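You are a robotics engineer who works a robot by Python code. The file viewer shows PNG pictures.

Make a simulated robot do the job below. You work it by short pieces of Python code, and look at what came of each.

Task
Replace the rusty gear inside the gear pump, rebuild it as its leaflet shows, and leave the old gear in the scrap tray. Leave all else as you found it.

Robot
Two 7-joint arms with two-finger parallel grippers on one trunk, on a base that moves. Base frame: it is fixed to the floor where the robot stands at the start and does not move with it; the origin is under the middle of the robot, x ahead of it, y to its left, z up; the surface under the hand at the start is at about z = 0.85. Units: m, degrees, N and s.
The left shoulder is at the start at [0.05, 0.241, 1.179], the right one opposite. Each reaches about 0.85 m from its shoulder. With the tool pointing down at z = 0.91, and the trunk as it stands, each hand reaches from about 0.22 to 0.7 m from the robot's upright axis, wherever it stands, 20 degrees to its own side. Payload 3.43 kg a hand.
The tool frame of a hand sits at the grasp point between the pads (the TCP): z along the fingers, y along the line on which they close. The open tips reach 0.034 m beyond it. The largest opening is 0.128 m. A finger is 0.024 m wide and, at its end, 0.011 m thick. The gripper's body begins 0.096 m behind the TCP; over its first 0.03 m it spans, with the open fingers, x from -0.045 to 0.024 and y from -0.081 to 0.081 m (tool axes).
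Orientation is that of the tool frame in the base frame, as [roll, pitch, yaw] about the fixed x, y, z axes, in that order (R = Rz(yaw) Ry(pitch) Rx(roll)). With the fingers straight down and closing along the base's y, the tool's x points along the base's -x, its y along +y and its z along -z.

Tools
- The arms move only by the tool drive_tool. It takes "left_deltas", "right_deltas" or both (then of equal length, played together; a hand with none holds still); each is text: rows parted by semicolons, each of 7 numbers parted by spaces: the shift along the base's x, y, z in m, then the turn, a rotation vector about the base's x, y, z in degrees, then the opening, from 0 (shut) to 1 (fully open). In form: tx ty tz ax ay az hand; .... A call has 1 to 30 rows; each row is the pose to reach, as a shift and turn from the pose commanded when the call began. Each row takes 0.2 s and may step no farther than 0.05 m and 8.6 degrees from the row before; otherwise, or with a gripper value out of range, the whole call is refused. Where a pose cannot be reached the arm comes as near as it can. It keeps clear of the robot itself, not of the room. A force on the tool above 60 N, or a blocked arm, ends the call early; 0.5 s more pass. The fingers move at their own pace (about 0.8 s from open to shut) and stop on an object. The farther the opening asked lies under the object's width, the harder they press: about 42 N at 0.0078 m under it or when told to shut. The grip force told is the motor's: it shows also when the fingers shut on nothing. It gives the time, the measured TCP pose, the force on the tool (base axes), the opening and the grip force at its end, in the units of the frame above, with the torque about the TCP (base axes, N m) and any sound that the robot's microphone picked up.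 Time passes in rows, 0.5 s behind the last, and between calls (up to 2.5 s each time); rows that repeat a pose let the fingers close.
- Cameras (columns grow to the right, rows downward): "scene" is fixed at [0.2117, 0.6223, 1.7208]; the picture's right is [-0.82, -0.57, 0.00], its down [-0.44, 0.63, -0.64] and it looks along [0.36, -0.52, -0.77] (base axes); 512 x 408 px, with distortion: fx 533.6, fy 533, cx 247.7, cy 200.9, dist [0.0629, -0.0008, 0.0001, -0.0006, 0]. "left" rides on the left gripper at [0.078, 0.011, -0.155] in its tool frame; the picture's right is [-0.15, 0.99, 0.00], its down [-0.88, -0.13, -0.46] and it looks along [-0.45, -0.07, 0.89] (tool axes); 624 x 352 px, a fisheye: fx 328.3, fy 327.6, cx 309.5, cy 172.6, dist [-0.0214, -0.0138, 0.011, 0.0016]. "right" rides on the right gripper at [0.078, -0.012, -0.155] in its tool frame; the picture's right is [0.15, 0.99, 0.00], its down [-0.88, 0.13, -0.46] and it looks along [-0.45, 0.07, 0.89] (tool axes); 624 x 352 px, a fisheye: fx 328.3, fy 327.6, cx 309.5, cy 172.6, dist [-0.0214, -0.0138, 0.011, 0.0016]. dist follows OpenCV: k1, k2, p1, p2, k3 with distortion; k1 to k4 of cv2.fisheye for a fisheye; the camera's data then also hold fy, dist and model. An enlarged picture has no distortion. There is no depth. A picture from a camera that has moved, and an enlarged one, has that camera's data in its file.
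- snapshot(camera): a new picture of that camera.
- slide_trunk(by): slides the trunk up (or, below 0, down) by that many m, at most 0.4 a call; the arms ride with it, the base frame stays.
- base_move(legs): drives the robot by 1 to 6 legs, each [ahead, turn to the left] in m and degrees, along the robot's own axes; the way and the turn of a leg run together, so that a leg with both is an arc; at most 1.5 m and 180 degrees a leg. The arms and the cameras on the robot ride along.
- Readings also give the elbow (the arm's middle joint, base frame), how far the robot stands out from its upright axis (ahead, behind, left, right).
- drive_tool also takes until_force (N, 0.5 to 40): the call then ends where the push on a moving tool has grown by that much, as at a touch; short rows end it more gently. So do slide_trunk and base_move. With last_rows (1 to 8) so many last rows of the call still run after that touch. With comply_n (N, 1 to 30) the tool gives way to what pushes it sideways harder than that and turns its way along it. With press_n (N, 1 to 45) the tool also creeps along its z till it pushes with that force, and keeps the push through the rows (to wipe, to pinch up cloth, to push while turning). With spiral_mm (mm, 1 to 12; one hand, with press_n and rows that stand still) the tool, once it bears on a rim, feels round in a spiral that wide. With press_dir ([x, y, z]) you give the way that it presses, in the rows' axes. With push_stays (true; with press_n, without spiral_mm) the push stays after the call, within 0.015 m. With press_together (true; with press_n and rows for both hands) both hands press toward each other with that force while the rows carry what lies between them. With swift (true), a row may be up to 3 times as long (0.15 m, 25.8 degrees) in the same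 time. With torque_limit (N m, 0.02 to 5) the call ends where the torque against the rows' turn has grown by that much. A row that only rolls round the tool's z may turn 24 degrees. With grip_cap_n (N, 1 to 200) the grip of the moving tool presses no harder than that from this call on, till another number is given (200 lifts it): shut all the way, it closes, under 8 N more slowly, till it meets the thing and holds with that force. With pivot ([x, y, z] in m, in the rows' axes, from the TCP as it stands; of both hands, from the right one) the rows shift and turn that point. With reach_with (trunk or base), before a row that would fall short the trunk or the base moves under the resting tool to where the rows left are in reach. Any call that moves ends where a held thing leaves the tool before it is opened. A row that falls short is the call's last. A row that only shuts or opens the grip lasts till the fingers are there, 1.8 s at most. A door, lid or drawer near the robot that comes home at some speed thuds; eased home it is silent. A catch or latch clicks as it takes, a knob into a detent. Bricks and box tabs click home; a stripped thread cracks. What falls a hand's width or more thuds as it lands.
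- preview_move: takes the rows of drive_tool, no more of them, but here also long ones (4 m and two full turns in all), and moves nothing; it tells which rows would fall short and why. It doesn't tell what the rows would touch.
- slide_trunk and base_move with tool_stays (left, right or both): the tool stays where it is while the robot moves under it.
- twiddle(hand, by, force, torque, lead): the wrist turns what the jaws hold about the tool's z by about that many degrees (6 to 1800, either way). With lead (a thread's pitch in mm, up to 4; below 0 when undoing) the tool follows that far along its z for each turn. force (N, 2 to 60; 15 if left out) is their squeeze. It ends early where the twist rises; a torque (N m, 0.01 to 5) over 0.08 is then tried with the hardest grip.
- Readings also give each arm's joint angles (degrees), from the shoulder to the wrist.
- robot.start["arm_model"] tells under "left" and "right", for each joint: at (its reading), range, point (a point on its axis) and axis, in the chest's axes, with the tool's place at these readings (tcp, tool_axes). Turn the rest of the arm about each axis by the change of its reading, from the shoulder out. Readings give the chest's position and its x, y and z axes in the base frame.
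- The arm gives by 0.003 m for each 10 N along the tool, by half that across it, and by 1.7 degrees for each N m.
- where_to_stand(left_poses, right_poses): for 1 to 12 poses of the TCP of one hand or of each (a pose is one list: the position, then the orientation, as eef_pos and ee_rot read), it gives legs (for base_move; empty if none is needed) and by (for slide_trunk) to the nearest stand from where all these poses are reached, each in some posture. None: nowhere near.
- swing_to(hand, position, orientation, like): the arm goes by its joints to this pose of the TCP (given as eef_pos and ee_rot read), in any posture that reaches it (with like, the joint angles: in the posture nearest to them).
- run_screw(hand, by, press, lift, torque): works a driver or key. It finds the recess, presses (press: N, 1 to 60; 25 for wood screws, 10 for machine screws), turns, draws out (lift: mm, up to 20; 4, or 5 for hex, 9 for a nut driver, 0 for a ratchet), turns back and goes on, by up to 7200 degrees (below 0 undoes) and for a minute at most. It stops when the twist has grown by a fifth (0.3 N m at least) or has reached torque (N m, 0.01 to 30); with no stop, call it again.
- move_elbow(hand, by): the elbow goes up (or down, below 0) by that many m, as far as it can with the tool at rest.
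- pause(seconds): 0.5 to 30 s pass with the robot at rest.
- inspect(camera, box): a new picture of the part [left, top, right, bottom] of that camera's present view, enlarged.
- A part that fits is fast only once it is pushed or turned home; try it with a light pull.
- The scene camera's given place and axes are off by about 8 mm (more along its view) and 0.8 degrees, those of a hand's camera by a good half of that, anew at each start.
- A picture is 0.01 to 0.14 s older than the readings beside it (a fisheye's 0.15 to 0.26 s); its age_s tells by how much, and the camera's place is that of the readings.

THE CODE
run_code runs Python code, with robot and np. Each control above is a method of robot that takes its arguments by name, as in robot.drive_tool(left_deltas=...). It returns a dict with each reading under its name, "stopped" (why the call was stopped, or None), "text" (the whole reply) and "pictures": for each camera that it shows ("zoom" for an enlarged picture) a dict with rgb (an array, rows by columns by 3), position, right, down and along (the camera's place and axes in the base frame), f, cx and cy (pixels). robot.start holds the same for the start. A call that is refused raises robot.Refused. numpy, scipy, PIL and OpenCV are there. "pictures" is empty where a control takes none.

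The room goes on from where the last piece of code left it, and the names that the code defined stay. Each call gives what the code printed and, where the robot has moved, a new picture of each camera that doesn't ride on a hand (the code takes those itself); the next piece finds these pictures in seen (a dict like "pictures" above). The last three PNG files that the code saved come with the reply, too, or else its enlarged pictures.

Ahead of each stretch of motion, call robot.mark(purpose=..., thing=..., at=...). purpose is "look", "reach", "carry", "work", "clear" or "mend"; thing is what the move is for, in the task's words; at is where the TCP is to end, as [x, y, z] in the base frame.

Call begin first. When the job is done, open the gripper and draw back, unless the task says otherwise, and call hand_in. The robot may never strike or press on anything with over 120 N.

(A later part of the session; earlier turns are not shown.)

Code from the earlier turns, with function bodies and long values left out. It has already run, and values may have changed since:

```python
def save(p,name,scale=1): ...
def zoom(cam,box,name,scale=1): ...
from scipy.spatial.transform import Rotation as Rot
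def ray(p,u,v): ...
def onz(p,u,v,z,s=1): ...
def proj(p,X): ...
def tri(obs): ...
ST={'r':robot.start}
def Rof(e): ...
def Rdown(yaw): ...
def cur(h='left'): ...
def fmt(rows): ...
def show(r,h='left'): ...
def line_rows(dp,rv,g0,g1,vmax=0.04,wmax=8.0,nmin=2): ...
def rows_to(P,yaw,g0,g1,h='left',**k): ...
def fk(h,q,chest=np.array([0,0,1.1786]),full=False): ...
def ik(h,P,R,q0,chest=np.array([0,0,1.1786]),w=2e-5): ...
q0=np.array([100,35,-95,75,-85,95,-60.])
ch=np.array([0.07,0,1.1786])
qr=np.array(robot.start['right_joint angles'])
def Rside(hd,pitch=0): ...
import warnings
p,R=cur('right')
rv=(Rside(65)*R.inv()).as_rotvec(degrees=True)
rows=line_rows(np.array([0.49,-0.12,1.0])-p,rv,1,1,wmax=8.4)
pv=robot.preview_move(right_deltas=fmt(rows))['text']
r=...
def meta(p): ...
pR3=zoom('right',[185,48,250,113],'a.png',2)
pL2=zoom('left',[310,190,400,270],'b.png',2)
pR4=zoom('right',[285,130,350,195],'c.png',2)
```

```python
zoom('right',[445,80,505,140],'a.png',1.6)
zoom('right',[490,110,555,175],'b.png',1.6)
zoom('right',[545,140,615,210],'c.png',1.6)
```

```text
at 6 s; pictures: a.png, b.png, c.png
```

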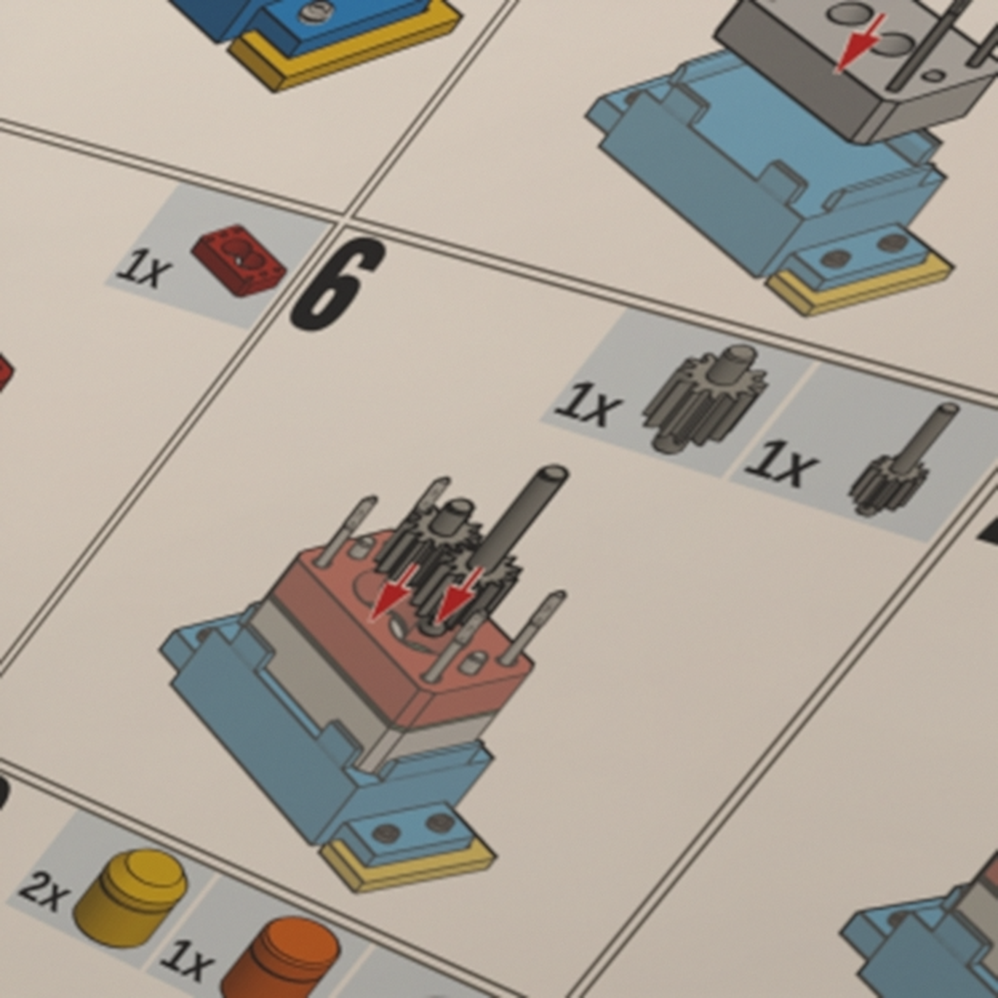

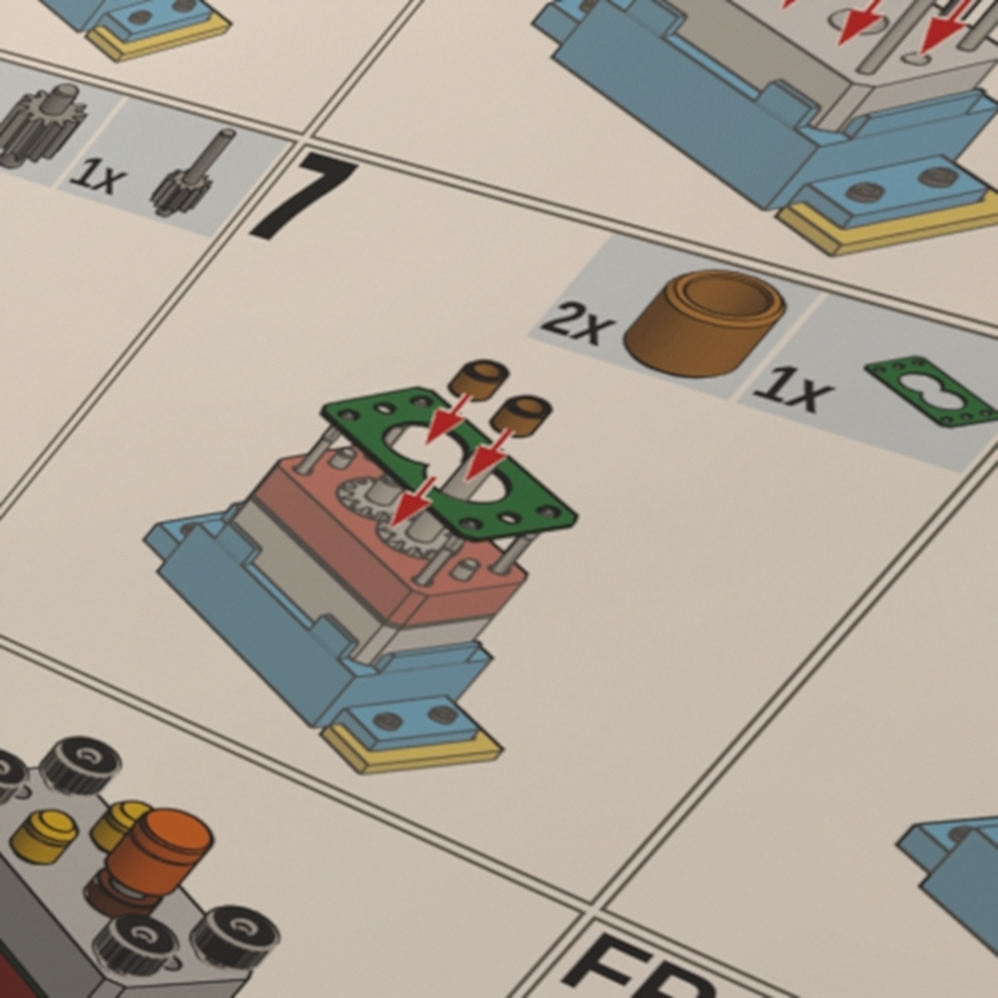

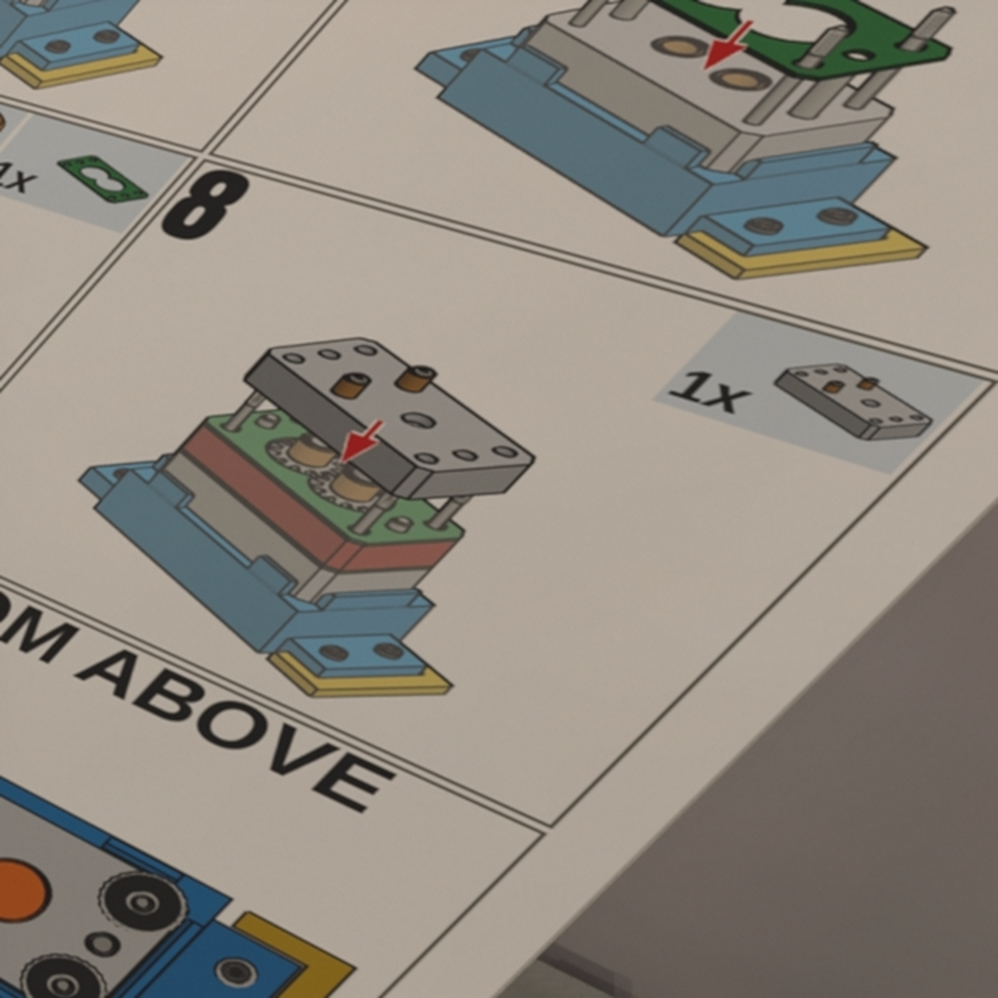

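```python
Pt=[0.47,0.315,1.11]
qt,e=ik('left',np.array(Pt),Rdown(-130),q0,chest=ch); print(np.round(qt),e)
robot.mark(purpose='reach',thing='orange shaft cap',at=[0.505,0.315,1.01])
r=show(robot.swing_to(hand='left',position=Pt,orientation=[180,0,-130],like=[float(x) for x in qt]))
print(r['left_joint angles'],r['left_elbow'],r['chest position'],r['right_eef_pos'])
L2=robot.snapshot(camera='left')['pictures']['left']; save(L2,'a.png',2); ST['L2']=r
```

```text
[111.  63. -85. 107. -73. 110. -83.] 5.559196285727965e-06
t 10.0 pos [0.4709, 0.3163, 1.1099] rot [180.0, -0.1, -130.2] F [0.3, 0.3, 0.0] T [0.01, 0.0, 0.01] gap 0.1281 grip 0.0 stopped None
[113.5, 63.1, -87.4, 106.8, -72.2, 109.1, -83.1] [0.2612, 0.5094, 1.2419] [0.0702, -0.0008, 1.1779] [0.4904, -0.1216, 1.0001]
at 10 s; pictures: scene, a.png
```

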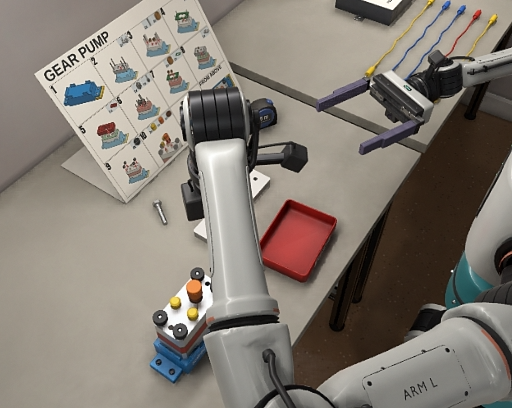

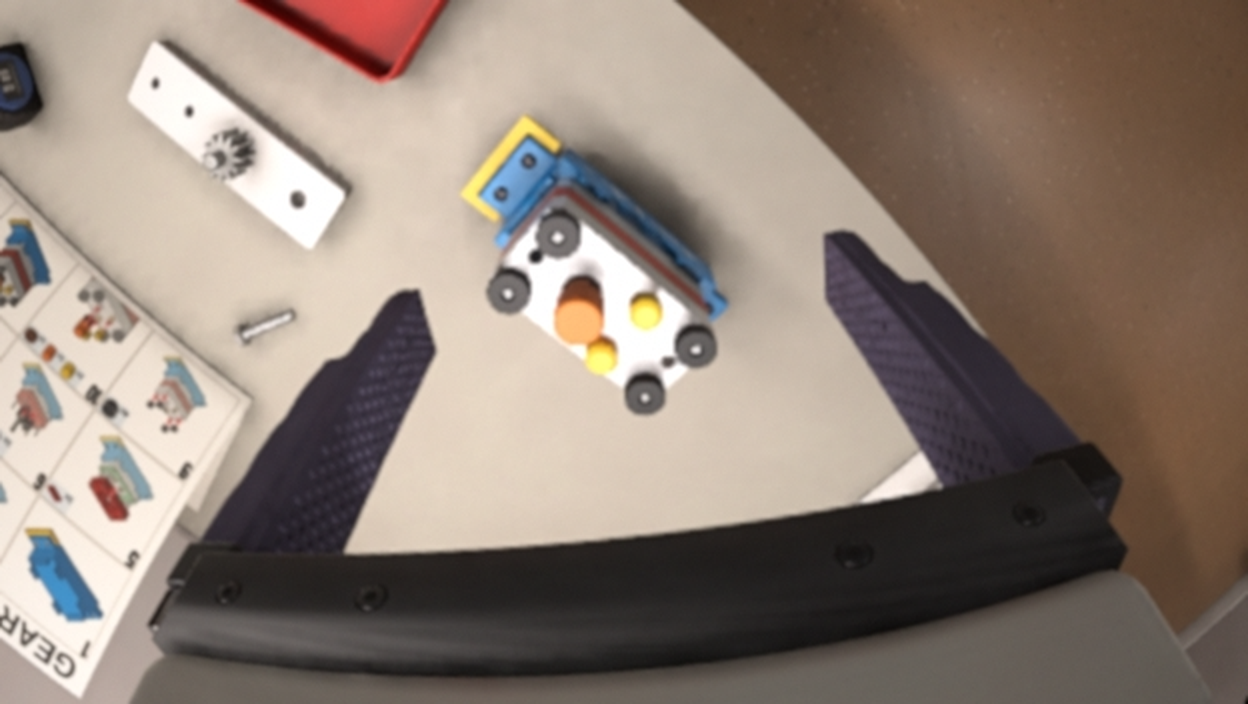

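```python
pL3=zoom('left',[235,75,370,210],'a.png',2); print(meta(pL3))
pL4=zoom('left',[60,15,180,135],'b.png',1.5); print(meta(pL4))
pL5=zoom('left',[180,130,240,190],'f1.png',1); pL6=zoom('left',[395,100,455,160],'f2.png',1)
a=np.concatenate([pL5['rgb'],pL6['rgb']],1).astype(float); save(np.clip(255*(a/255)**0.6,0,255),'c.png')
print(meta(pL5),meta(pL6))
```

```text
{'position': array([0.4117, 0.2644, 1.2669]), 'right': array([-0.6617,  0.7498, -0.0001]), 'down': array([0.6673, 0.5891, 0.4557]), 'along': array([ 0.3417,  0.3015, -0.8902]), 'f': 1445.9, 'cx': 345.4, 'cy': 453.9, 'age_s': 0.225, 'rgb': (624, 624, 3)}
{'position': array([0.4117, 0.2644, 1.2669]), 'right': array([-0.6617,  0.7498, -0.0001]), 'down': array([0.6673, 0.5891, 0.4557]), 'along': array([ 0.3417,  0.3015, -0.8902]), 'f': 910.5, 'cx': 1006.2, 'cy': 686.0, 'age_s': 0.225, 'rgb': (624, 624, 3)}
{'position': array([0.4117, 0.2644, 1.2669]), 'right': array([-0.6617,  0.7498, -0.0001]), 'down': array([0.6673, 0.5891, 0.4557]), 'along': array([ 0.3417,  0.3015, -0.8902]), 'f': 2327.8, 'cx': 1052.3, 'cy': 407.5, 'age_s': 0.225, 'rgb': (624, 624, 3)} {'position': array([0.4117, 0.2644, 1.2669]), 'right': array([-0.6617,  0.7498, -0.0001]), 'down': array([0.6673, 0.5891, 0.4557]), 'along': array([ 0.3417,  0.3015, -0.8902]), 'f': 2327.8, 'cx': -565.9, 'cy': 641.0, 'age_s': 0.225, 'rgb': (624, 624, 3)}
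at 10 s; pictures: f1.png, f2.png, c.png
```

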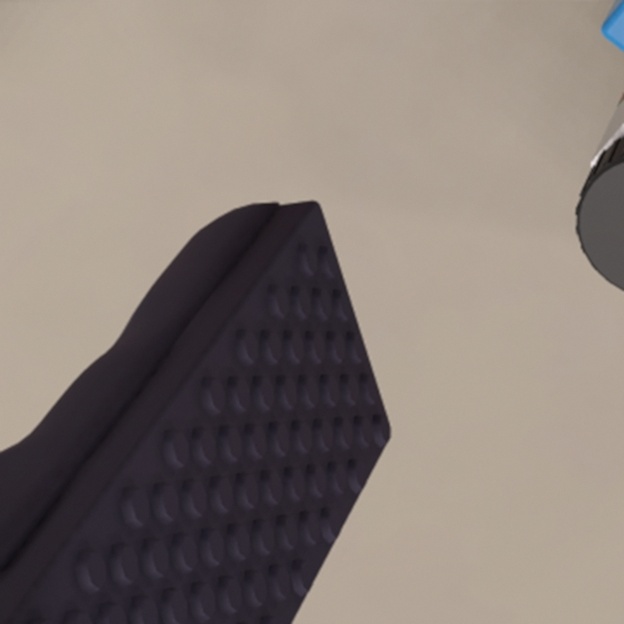

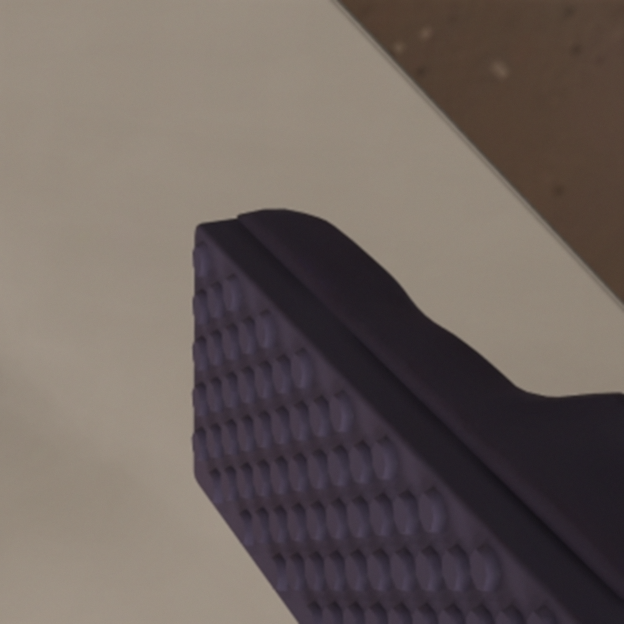

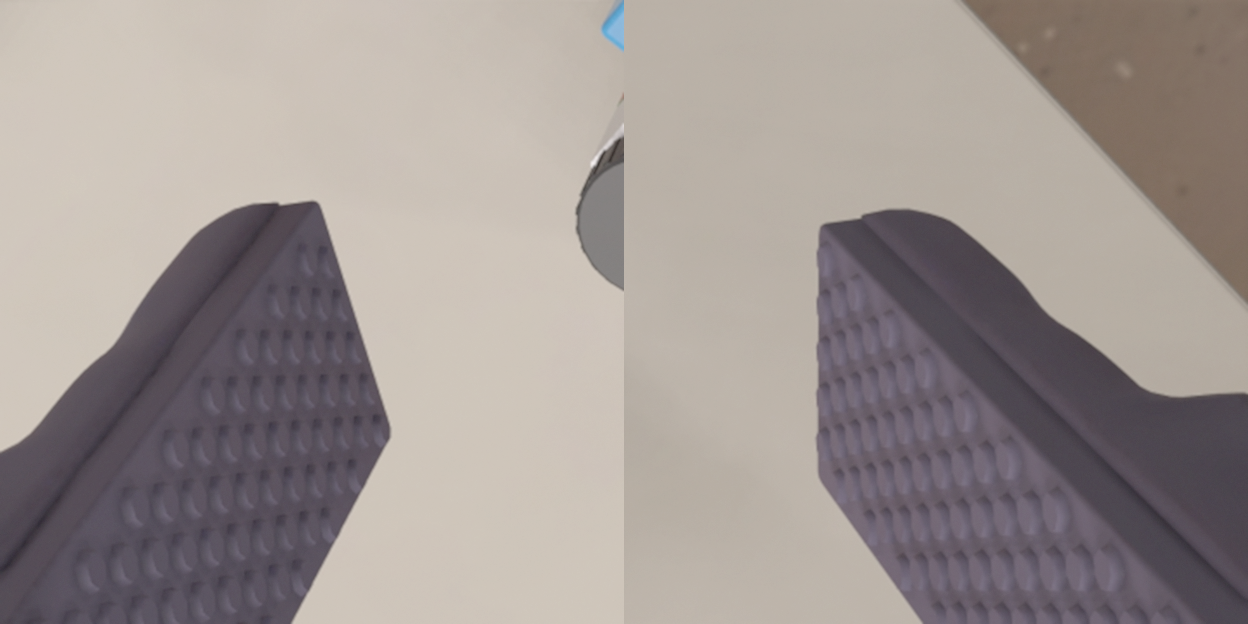

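```python
save(pL3,'a.png',2); save(pL4,'b.png',2)
P,R=cur()
def totool(p,r,h='left'):
    P=np.array(r[h+'_eef_pos']);R=Rof(r[h+'_ee_rot']).as_matrix()
    q=dict(p); q['position']=R.T@(np.array(p['position'])-P)
    for k in('right','down','along'): q[k]=R.T@np.array(p[k])
    return q
t5=totool(pL5,ST['L2']);t6=totool(pL6,ST['L2'])
print(meta(t5))
for t,u,v in ((t5,318,200),(t5,392,435),(t6,197,225),(t6,194,474)): print(onz(t,u,v,0.034))
```

```text
{'position': array([ 0.0781,  0.0117, -0.1569]), 'right': array([-0.1456,  0.9894, -0.0002]), 'down': array([-0.8799, -0.1294, -0.4572]), 'along': array([-0.4524, -0.0664,  0.8894]), 'f': 2327.8, 'cx': 1052.3, 'cy': 407.5, 'age_s': 0.225, 'rgb': (624, 624, 3)}
[ 0.0108 -0.0636  0.034 ]
[-0.0129 -0.0635  0.034 ]
[0.0107 0.0669 0.034 ]
[-0.0123  0.0667  0.034 ]
at 10 s; pictures: a.png, b.png
```

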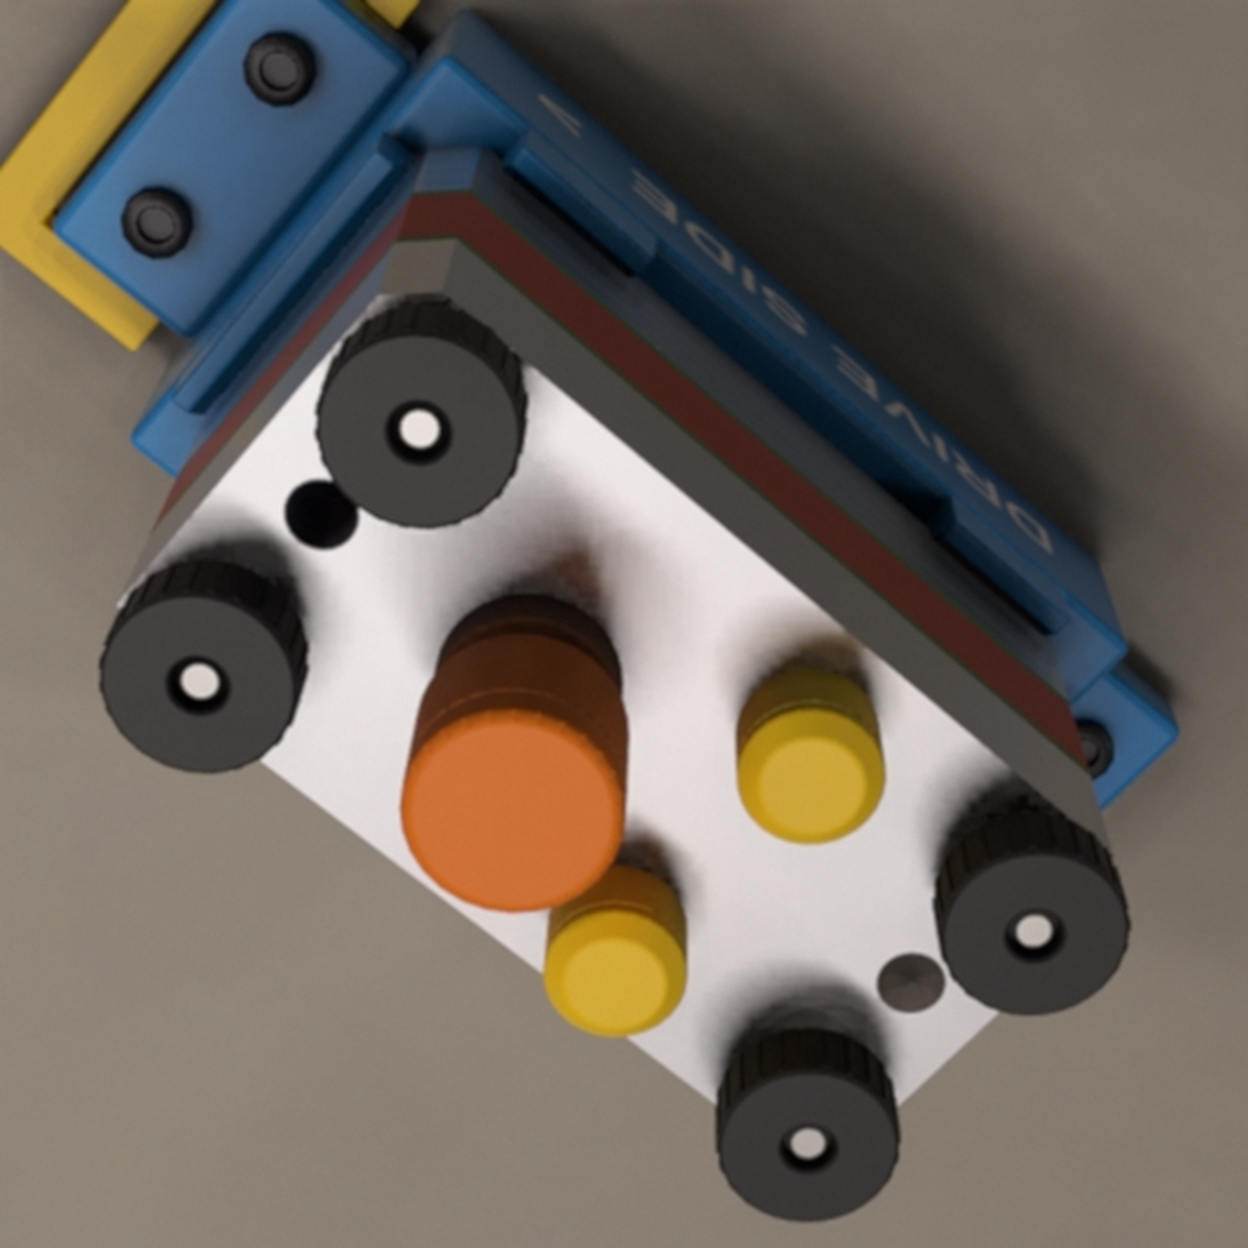

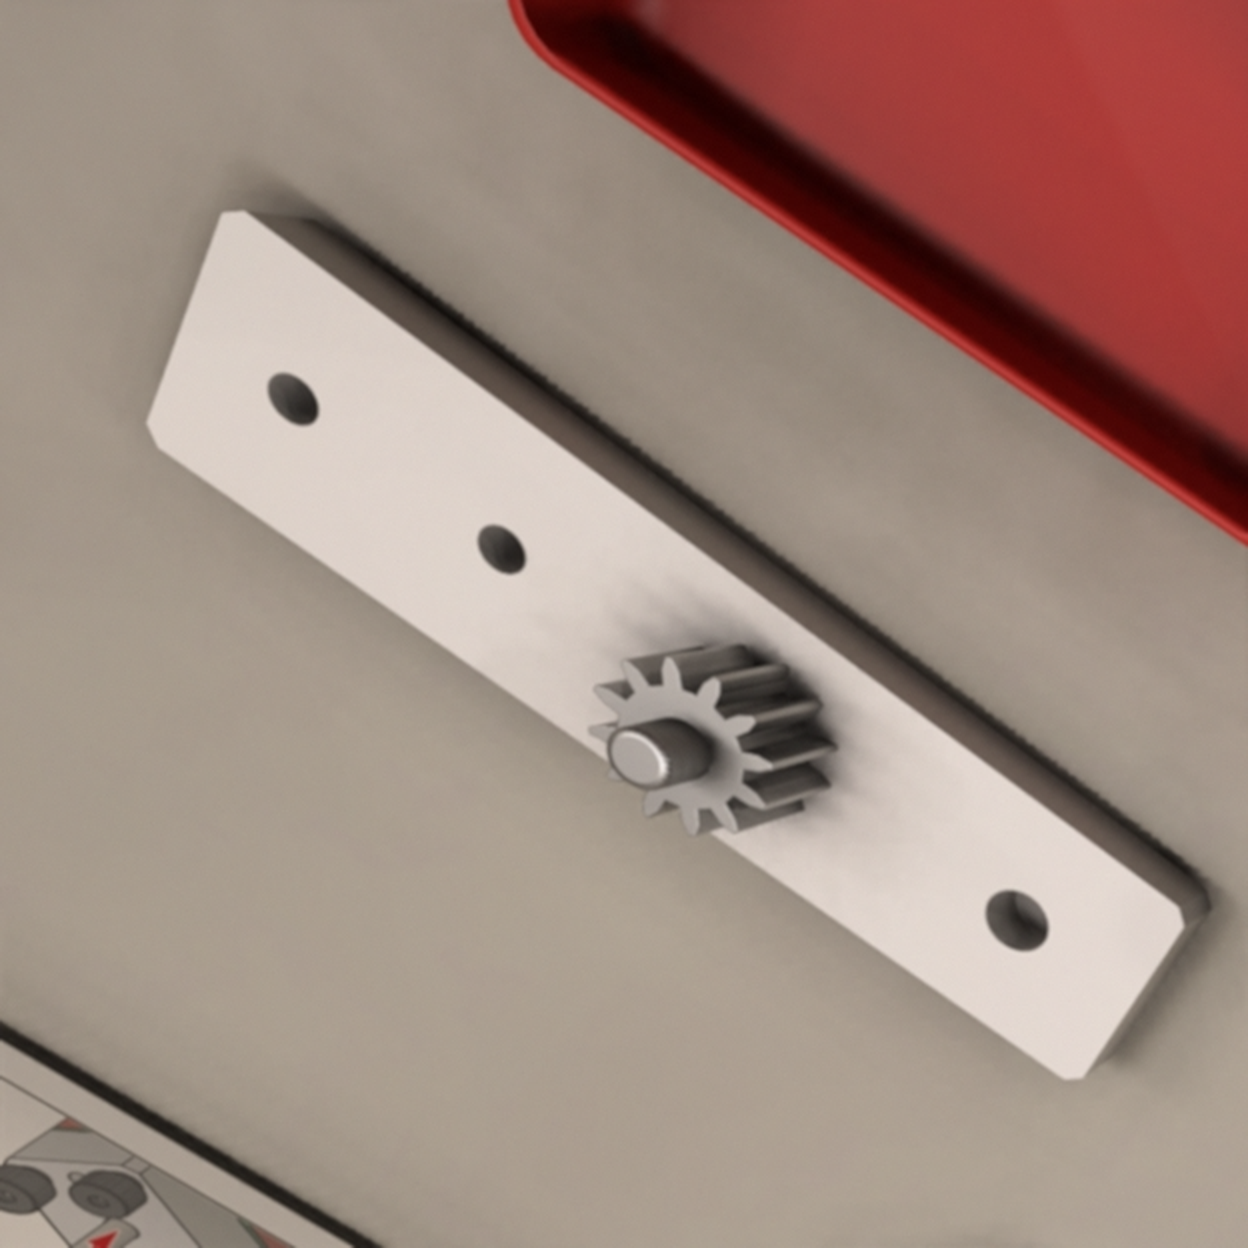

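```python
O2=dict(B=(229,702),A=(269,962),D=(1045,605),C=(1057,873),cap=(536,935),y1=(755,678),y2=(773,905),s1=(1112,128),s2=(1118,300))
O3=dict(B=(419,428),A=(199,681),D=(1033,930),C=(807,1143),cap=(512,812),y1=(810,785),y2=(614,985),s3=(279,70),s4=(156,222))
for k in O2:
    if k in O3: print(k,tri([(pL2,*O2[k],2),(pL3,*O3[k],2)]))
print('cap w/ right',tri([(pR3,642,266,2),(pL3,*O3['cap'],2)]))
print('gear top',tri([(pR4,641,408,2),(pL4,634,757,2)]))
print('hole',tri([(pR4,361,490,2),(pL4,1017,920,2)]))
```

```text
B (array([0.5038, 0.3067, 0.9642]), [0.00063, 0.00063])
A (array([0.544 , 0.3068, 0.9627]), [0.0005, 0.0005])
D (array([0.5033, 0.3991, 0.9647]), [0.00023, 0.00023])
C (array([0.543 , 0.3993, 0.9638]), [0.00019, 0.00019])
cap (array([0.5238, 0.3378, 0.9857]), [0.00027, 0.00027])
y1 (array([0.5059, 0.3657, 0.9681]), [0.00046, 0.00046])
y2 (array([0.5408, 0.3662, 0.9664]), [0.0001, 0.0001])
cap w/ right (array([0.5216, 0.3369, 0.9883]), [0.00098, 0.00098])
gear top (array([0.6248, 0.1035, 0.9054]), [0.00051, 0.00051])
hole (array([0.6254, 0.1631, 0.8683]), [3e-05, 3e-05])
at 10 s; pictures: none, as the robot has not moved
```

```python
GM=0.128
G={'g':1.0}
def go(P,yaw,gap=None,**k):
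    g1=G['g'] if gap is None else gap/GM
    kk={x:k.pop(x) for x in ('vmax','wmax','nmin') if x in k}
    rows=rows_to(P,yaw,G['g'],g1,**kk)
    r=show(robot.drive_tool(left_deltas=fmt(rows),**k)); G['g']=g1
    return r
robot.mark(purpose='reach',thing='orange shaft cap',at=[0.523,0.337,1.006])
r=go([0.523,0.337,1.045],-90,0.044); ST['L3']=r
print(r['left_joint angles'])
L3=robot.snapshot(camera='left')['pictures']['left']
pL7=zoom('left',[235,95,395,255],'a.png',2); print(meta(pL7))
pR5=zoom('right',[185,35,250,100],'b.png',2)
save(L3,'c.png',2)
print(meta(totool(pL7,r)))
```

```text
t 11.8 pos [0.5227, 0.3357, 1.0449] rot [179.6, 0.3, -89.7] F [-0.2, -0.2, 0.4] T [0.01, -0.01, 0.02] gap 0.0441 grip 0.0 stopped None
[105.8, 61.0, -92.0, 98.8, -80.5, 100.9, -51.3]
{'position': array([0.5122, 0.2583, 1.2013]), 'right': array([-0.9896,  0.1433,  0.0063]), 'down': array([0.13  , 0.8785, 0.4597]), 'along': array([ 0.0603,  0.4557, -0.888 ]), 'f': 1218.8, 'cx': 289.5, 'cy': 302.0, 'age_s': 0.237, 'rgb': (624, 624, 3)}
{'position': array([ 0.0765,  0.012 , -0.1567]), 'right': array([-0.1485,  0.9889,  0.0014]), 'down': array([-0.8802, -0.1314, -0.456 ]), 'along': array([-0.4507, -0.0689,  0.8899]), 'f': 1218.8, 'cx': 289.5, 'cy': 302.0, 'age_s': 0.237, 'rgb': (624, 624, 3)}
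at 12 s; pictures: scene, a.png, b.png, c.png
```

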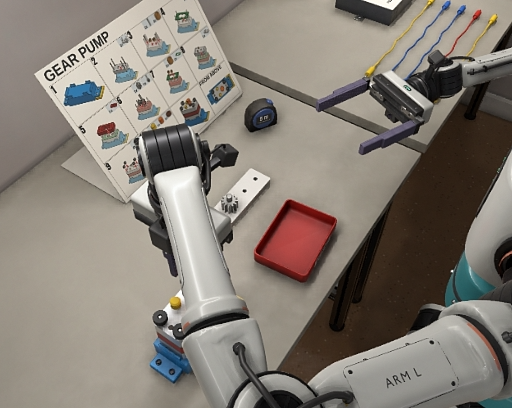

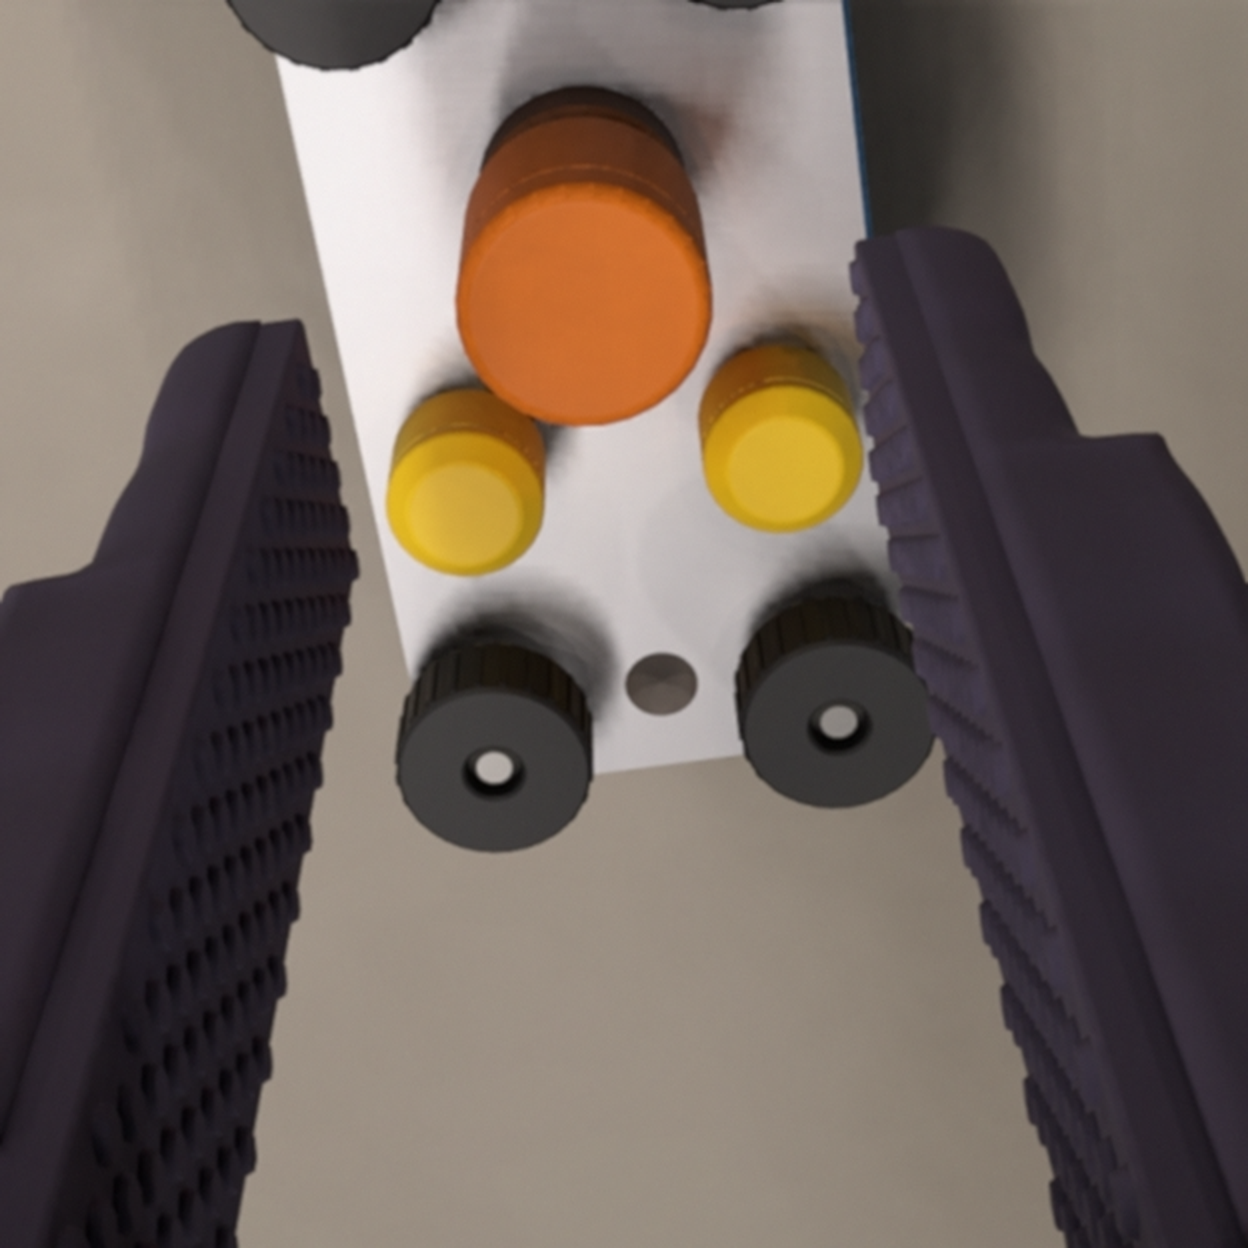

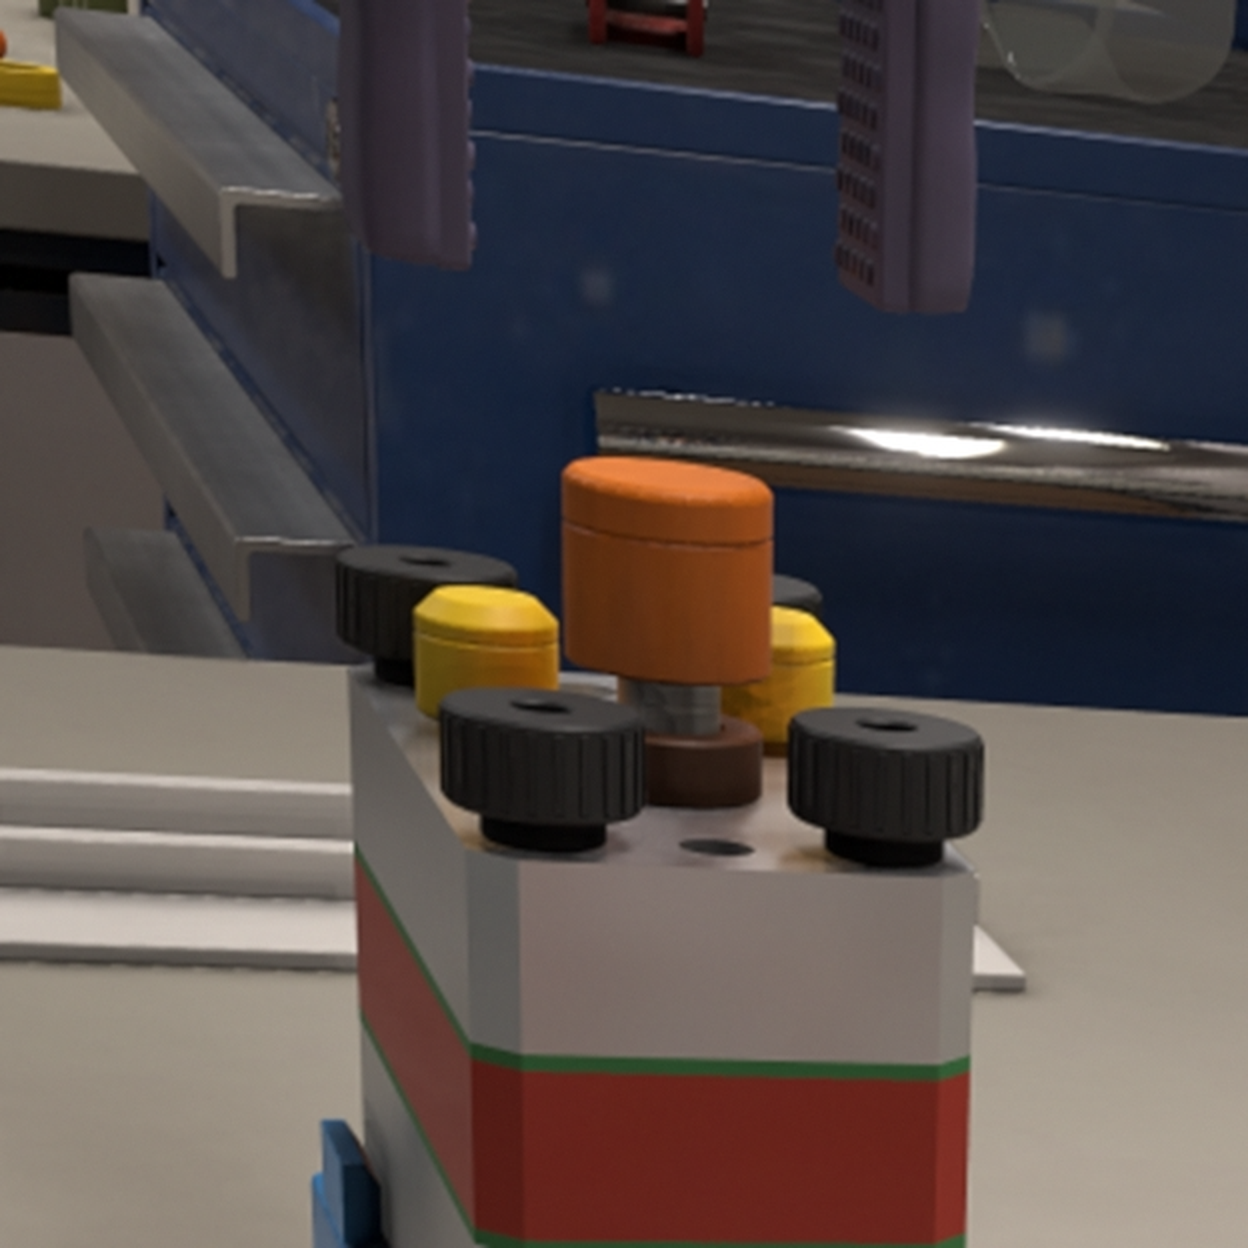

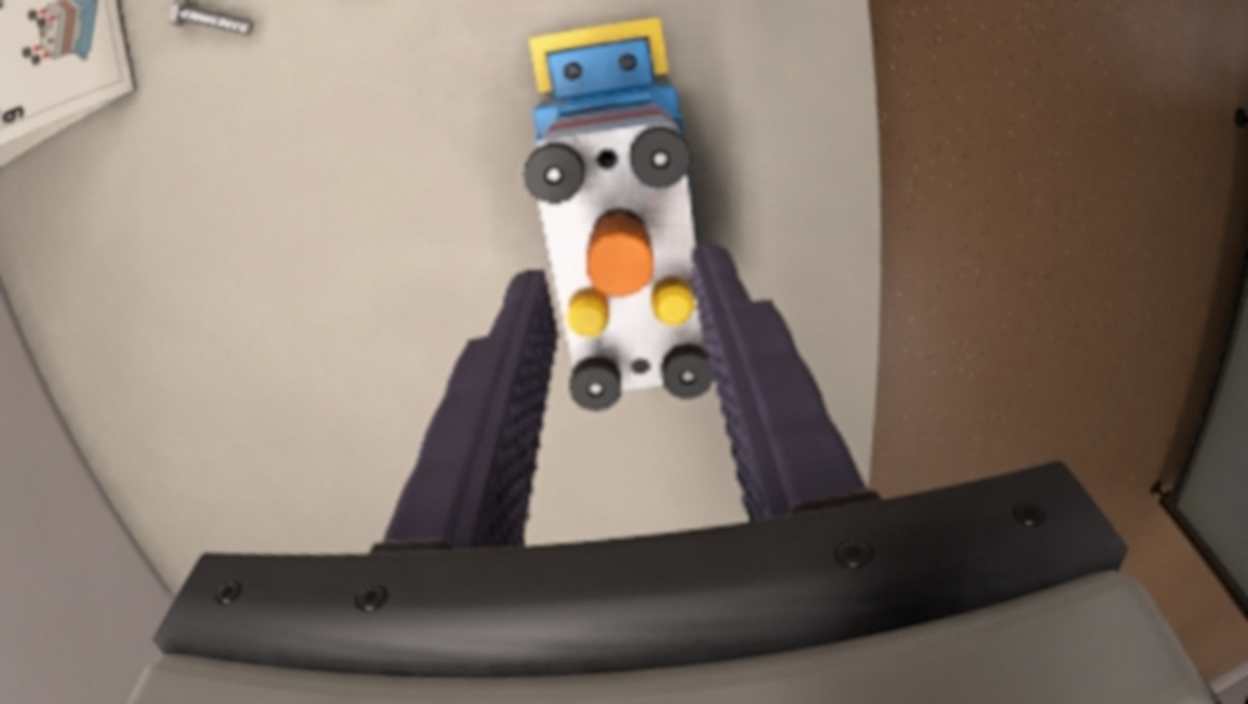

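```python
pL8=zoom('left',[250,10,370,130],'a.png',2); print(meta(pL8))
pR6=zoom('right',[190,95,255,160],'b.png',2)
print(robot.snapshot(camera='left')['text'])
```

```text
{'position': array([0.5122, 0.2583, 1.2013]), 'right': array([-0.9896,  0.1433,  0.0063]), 'down': array([0.13  , 0.8785, 0.4597]), 'along': array([ 0.0603,  0.4557, -0.888 ]), 'f': 1478.0, 'cx': 309.2, 'cy': 817.3, 'age_s': 0.237, 'rgb': (624, 624, 3)}
taken
at 12 s; pictures: a.png, b.png
```

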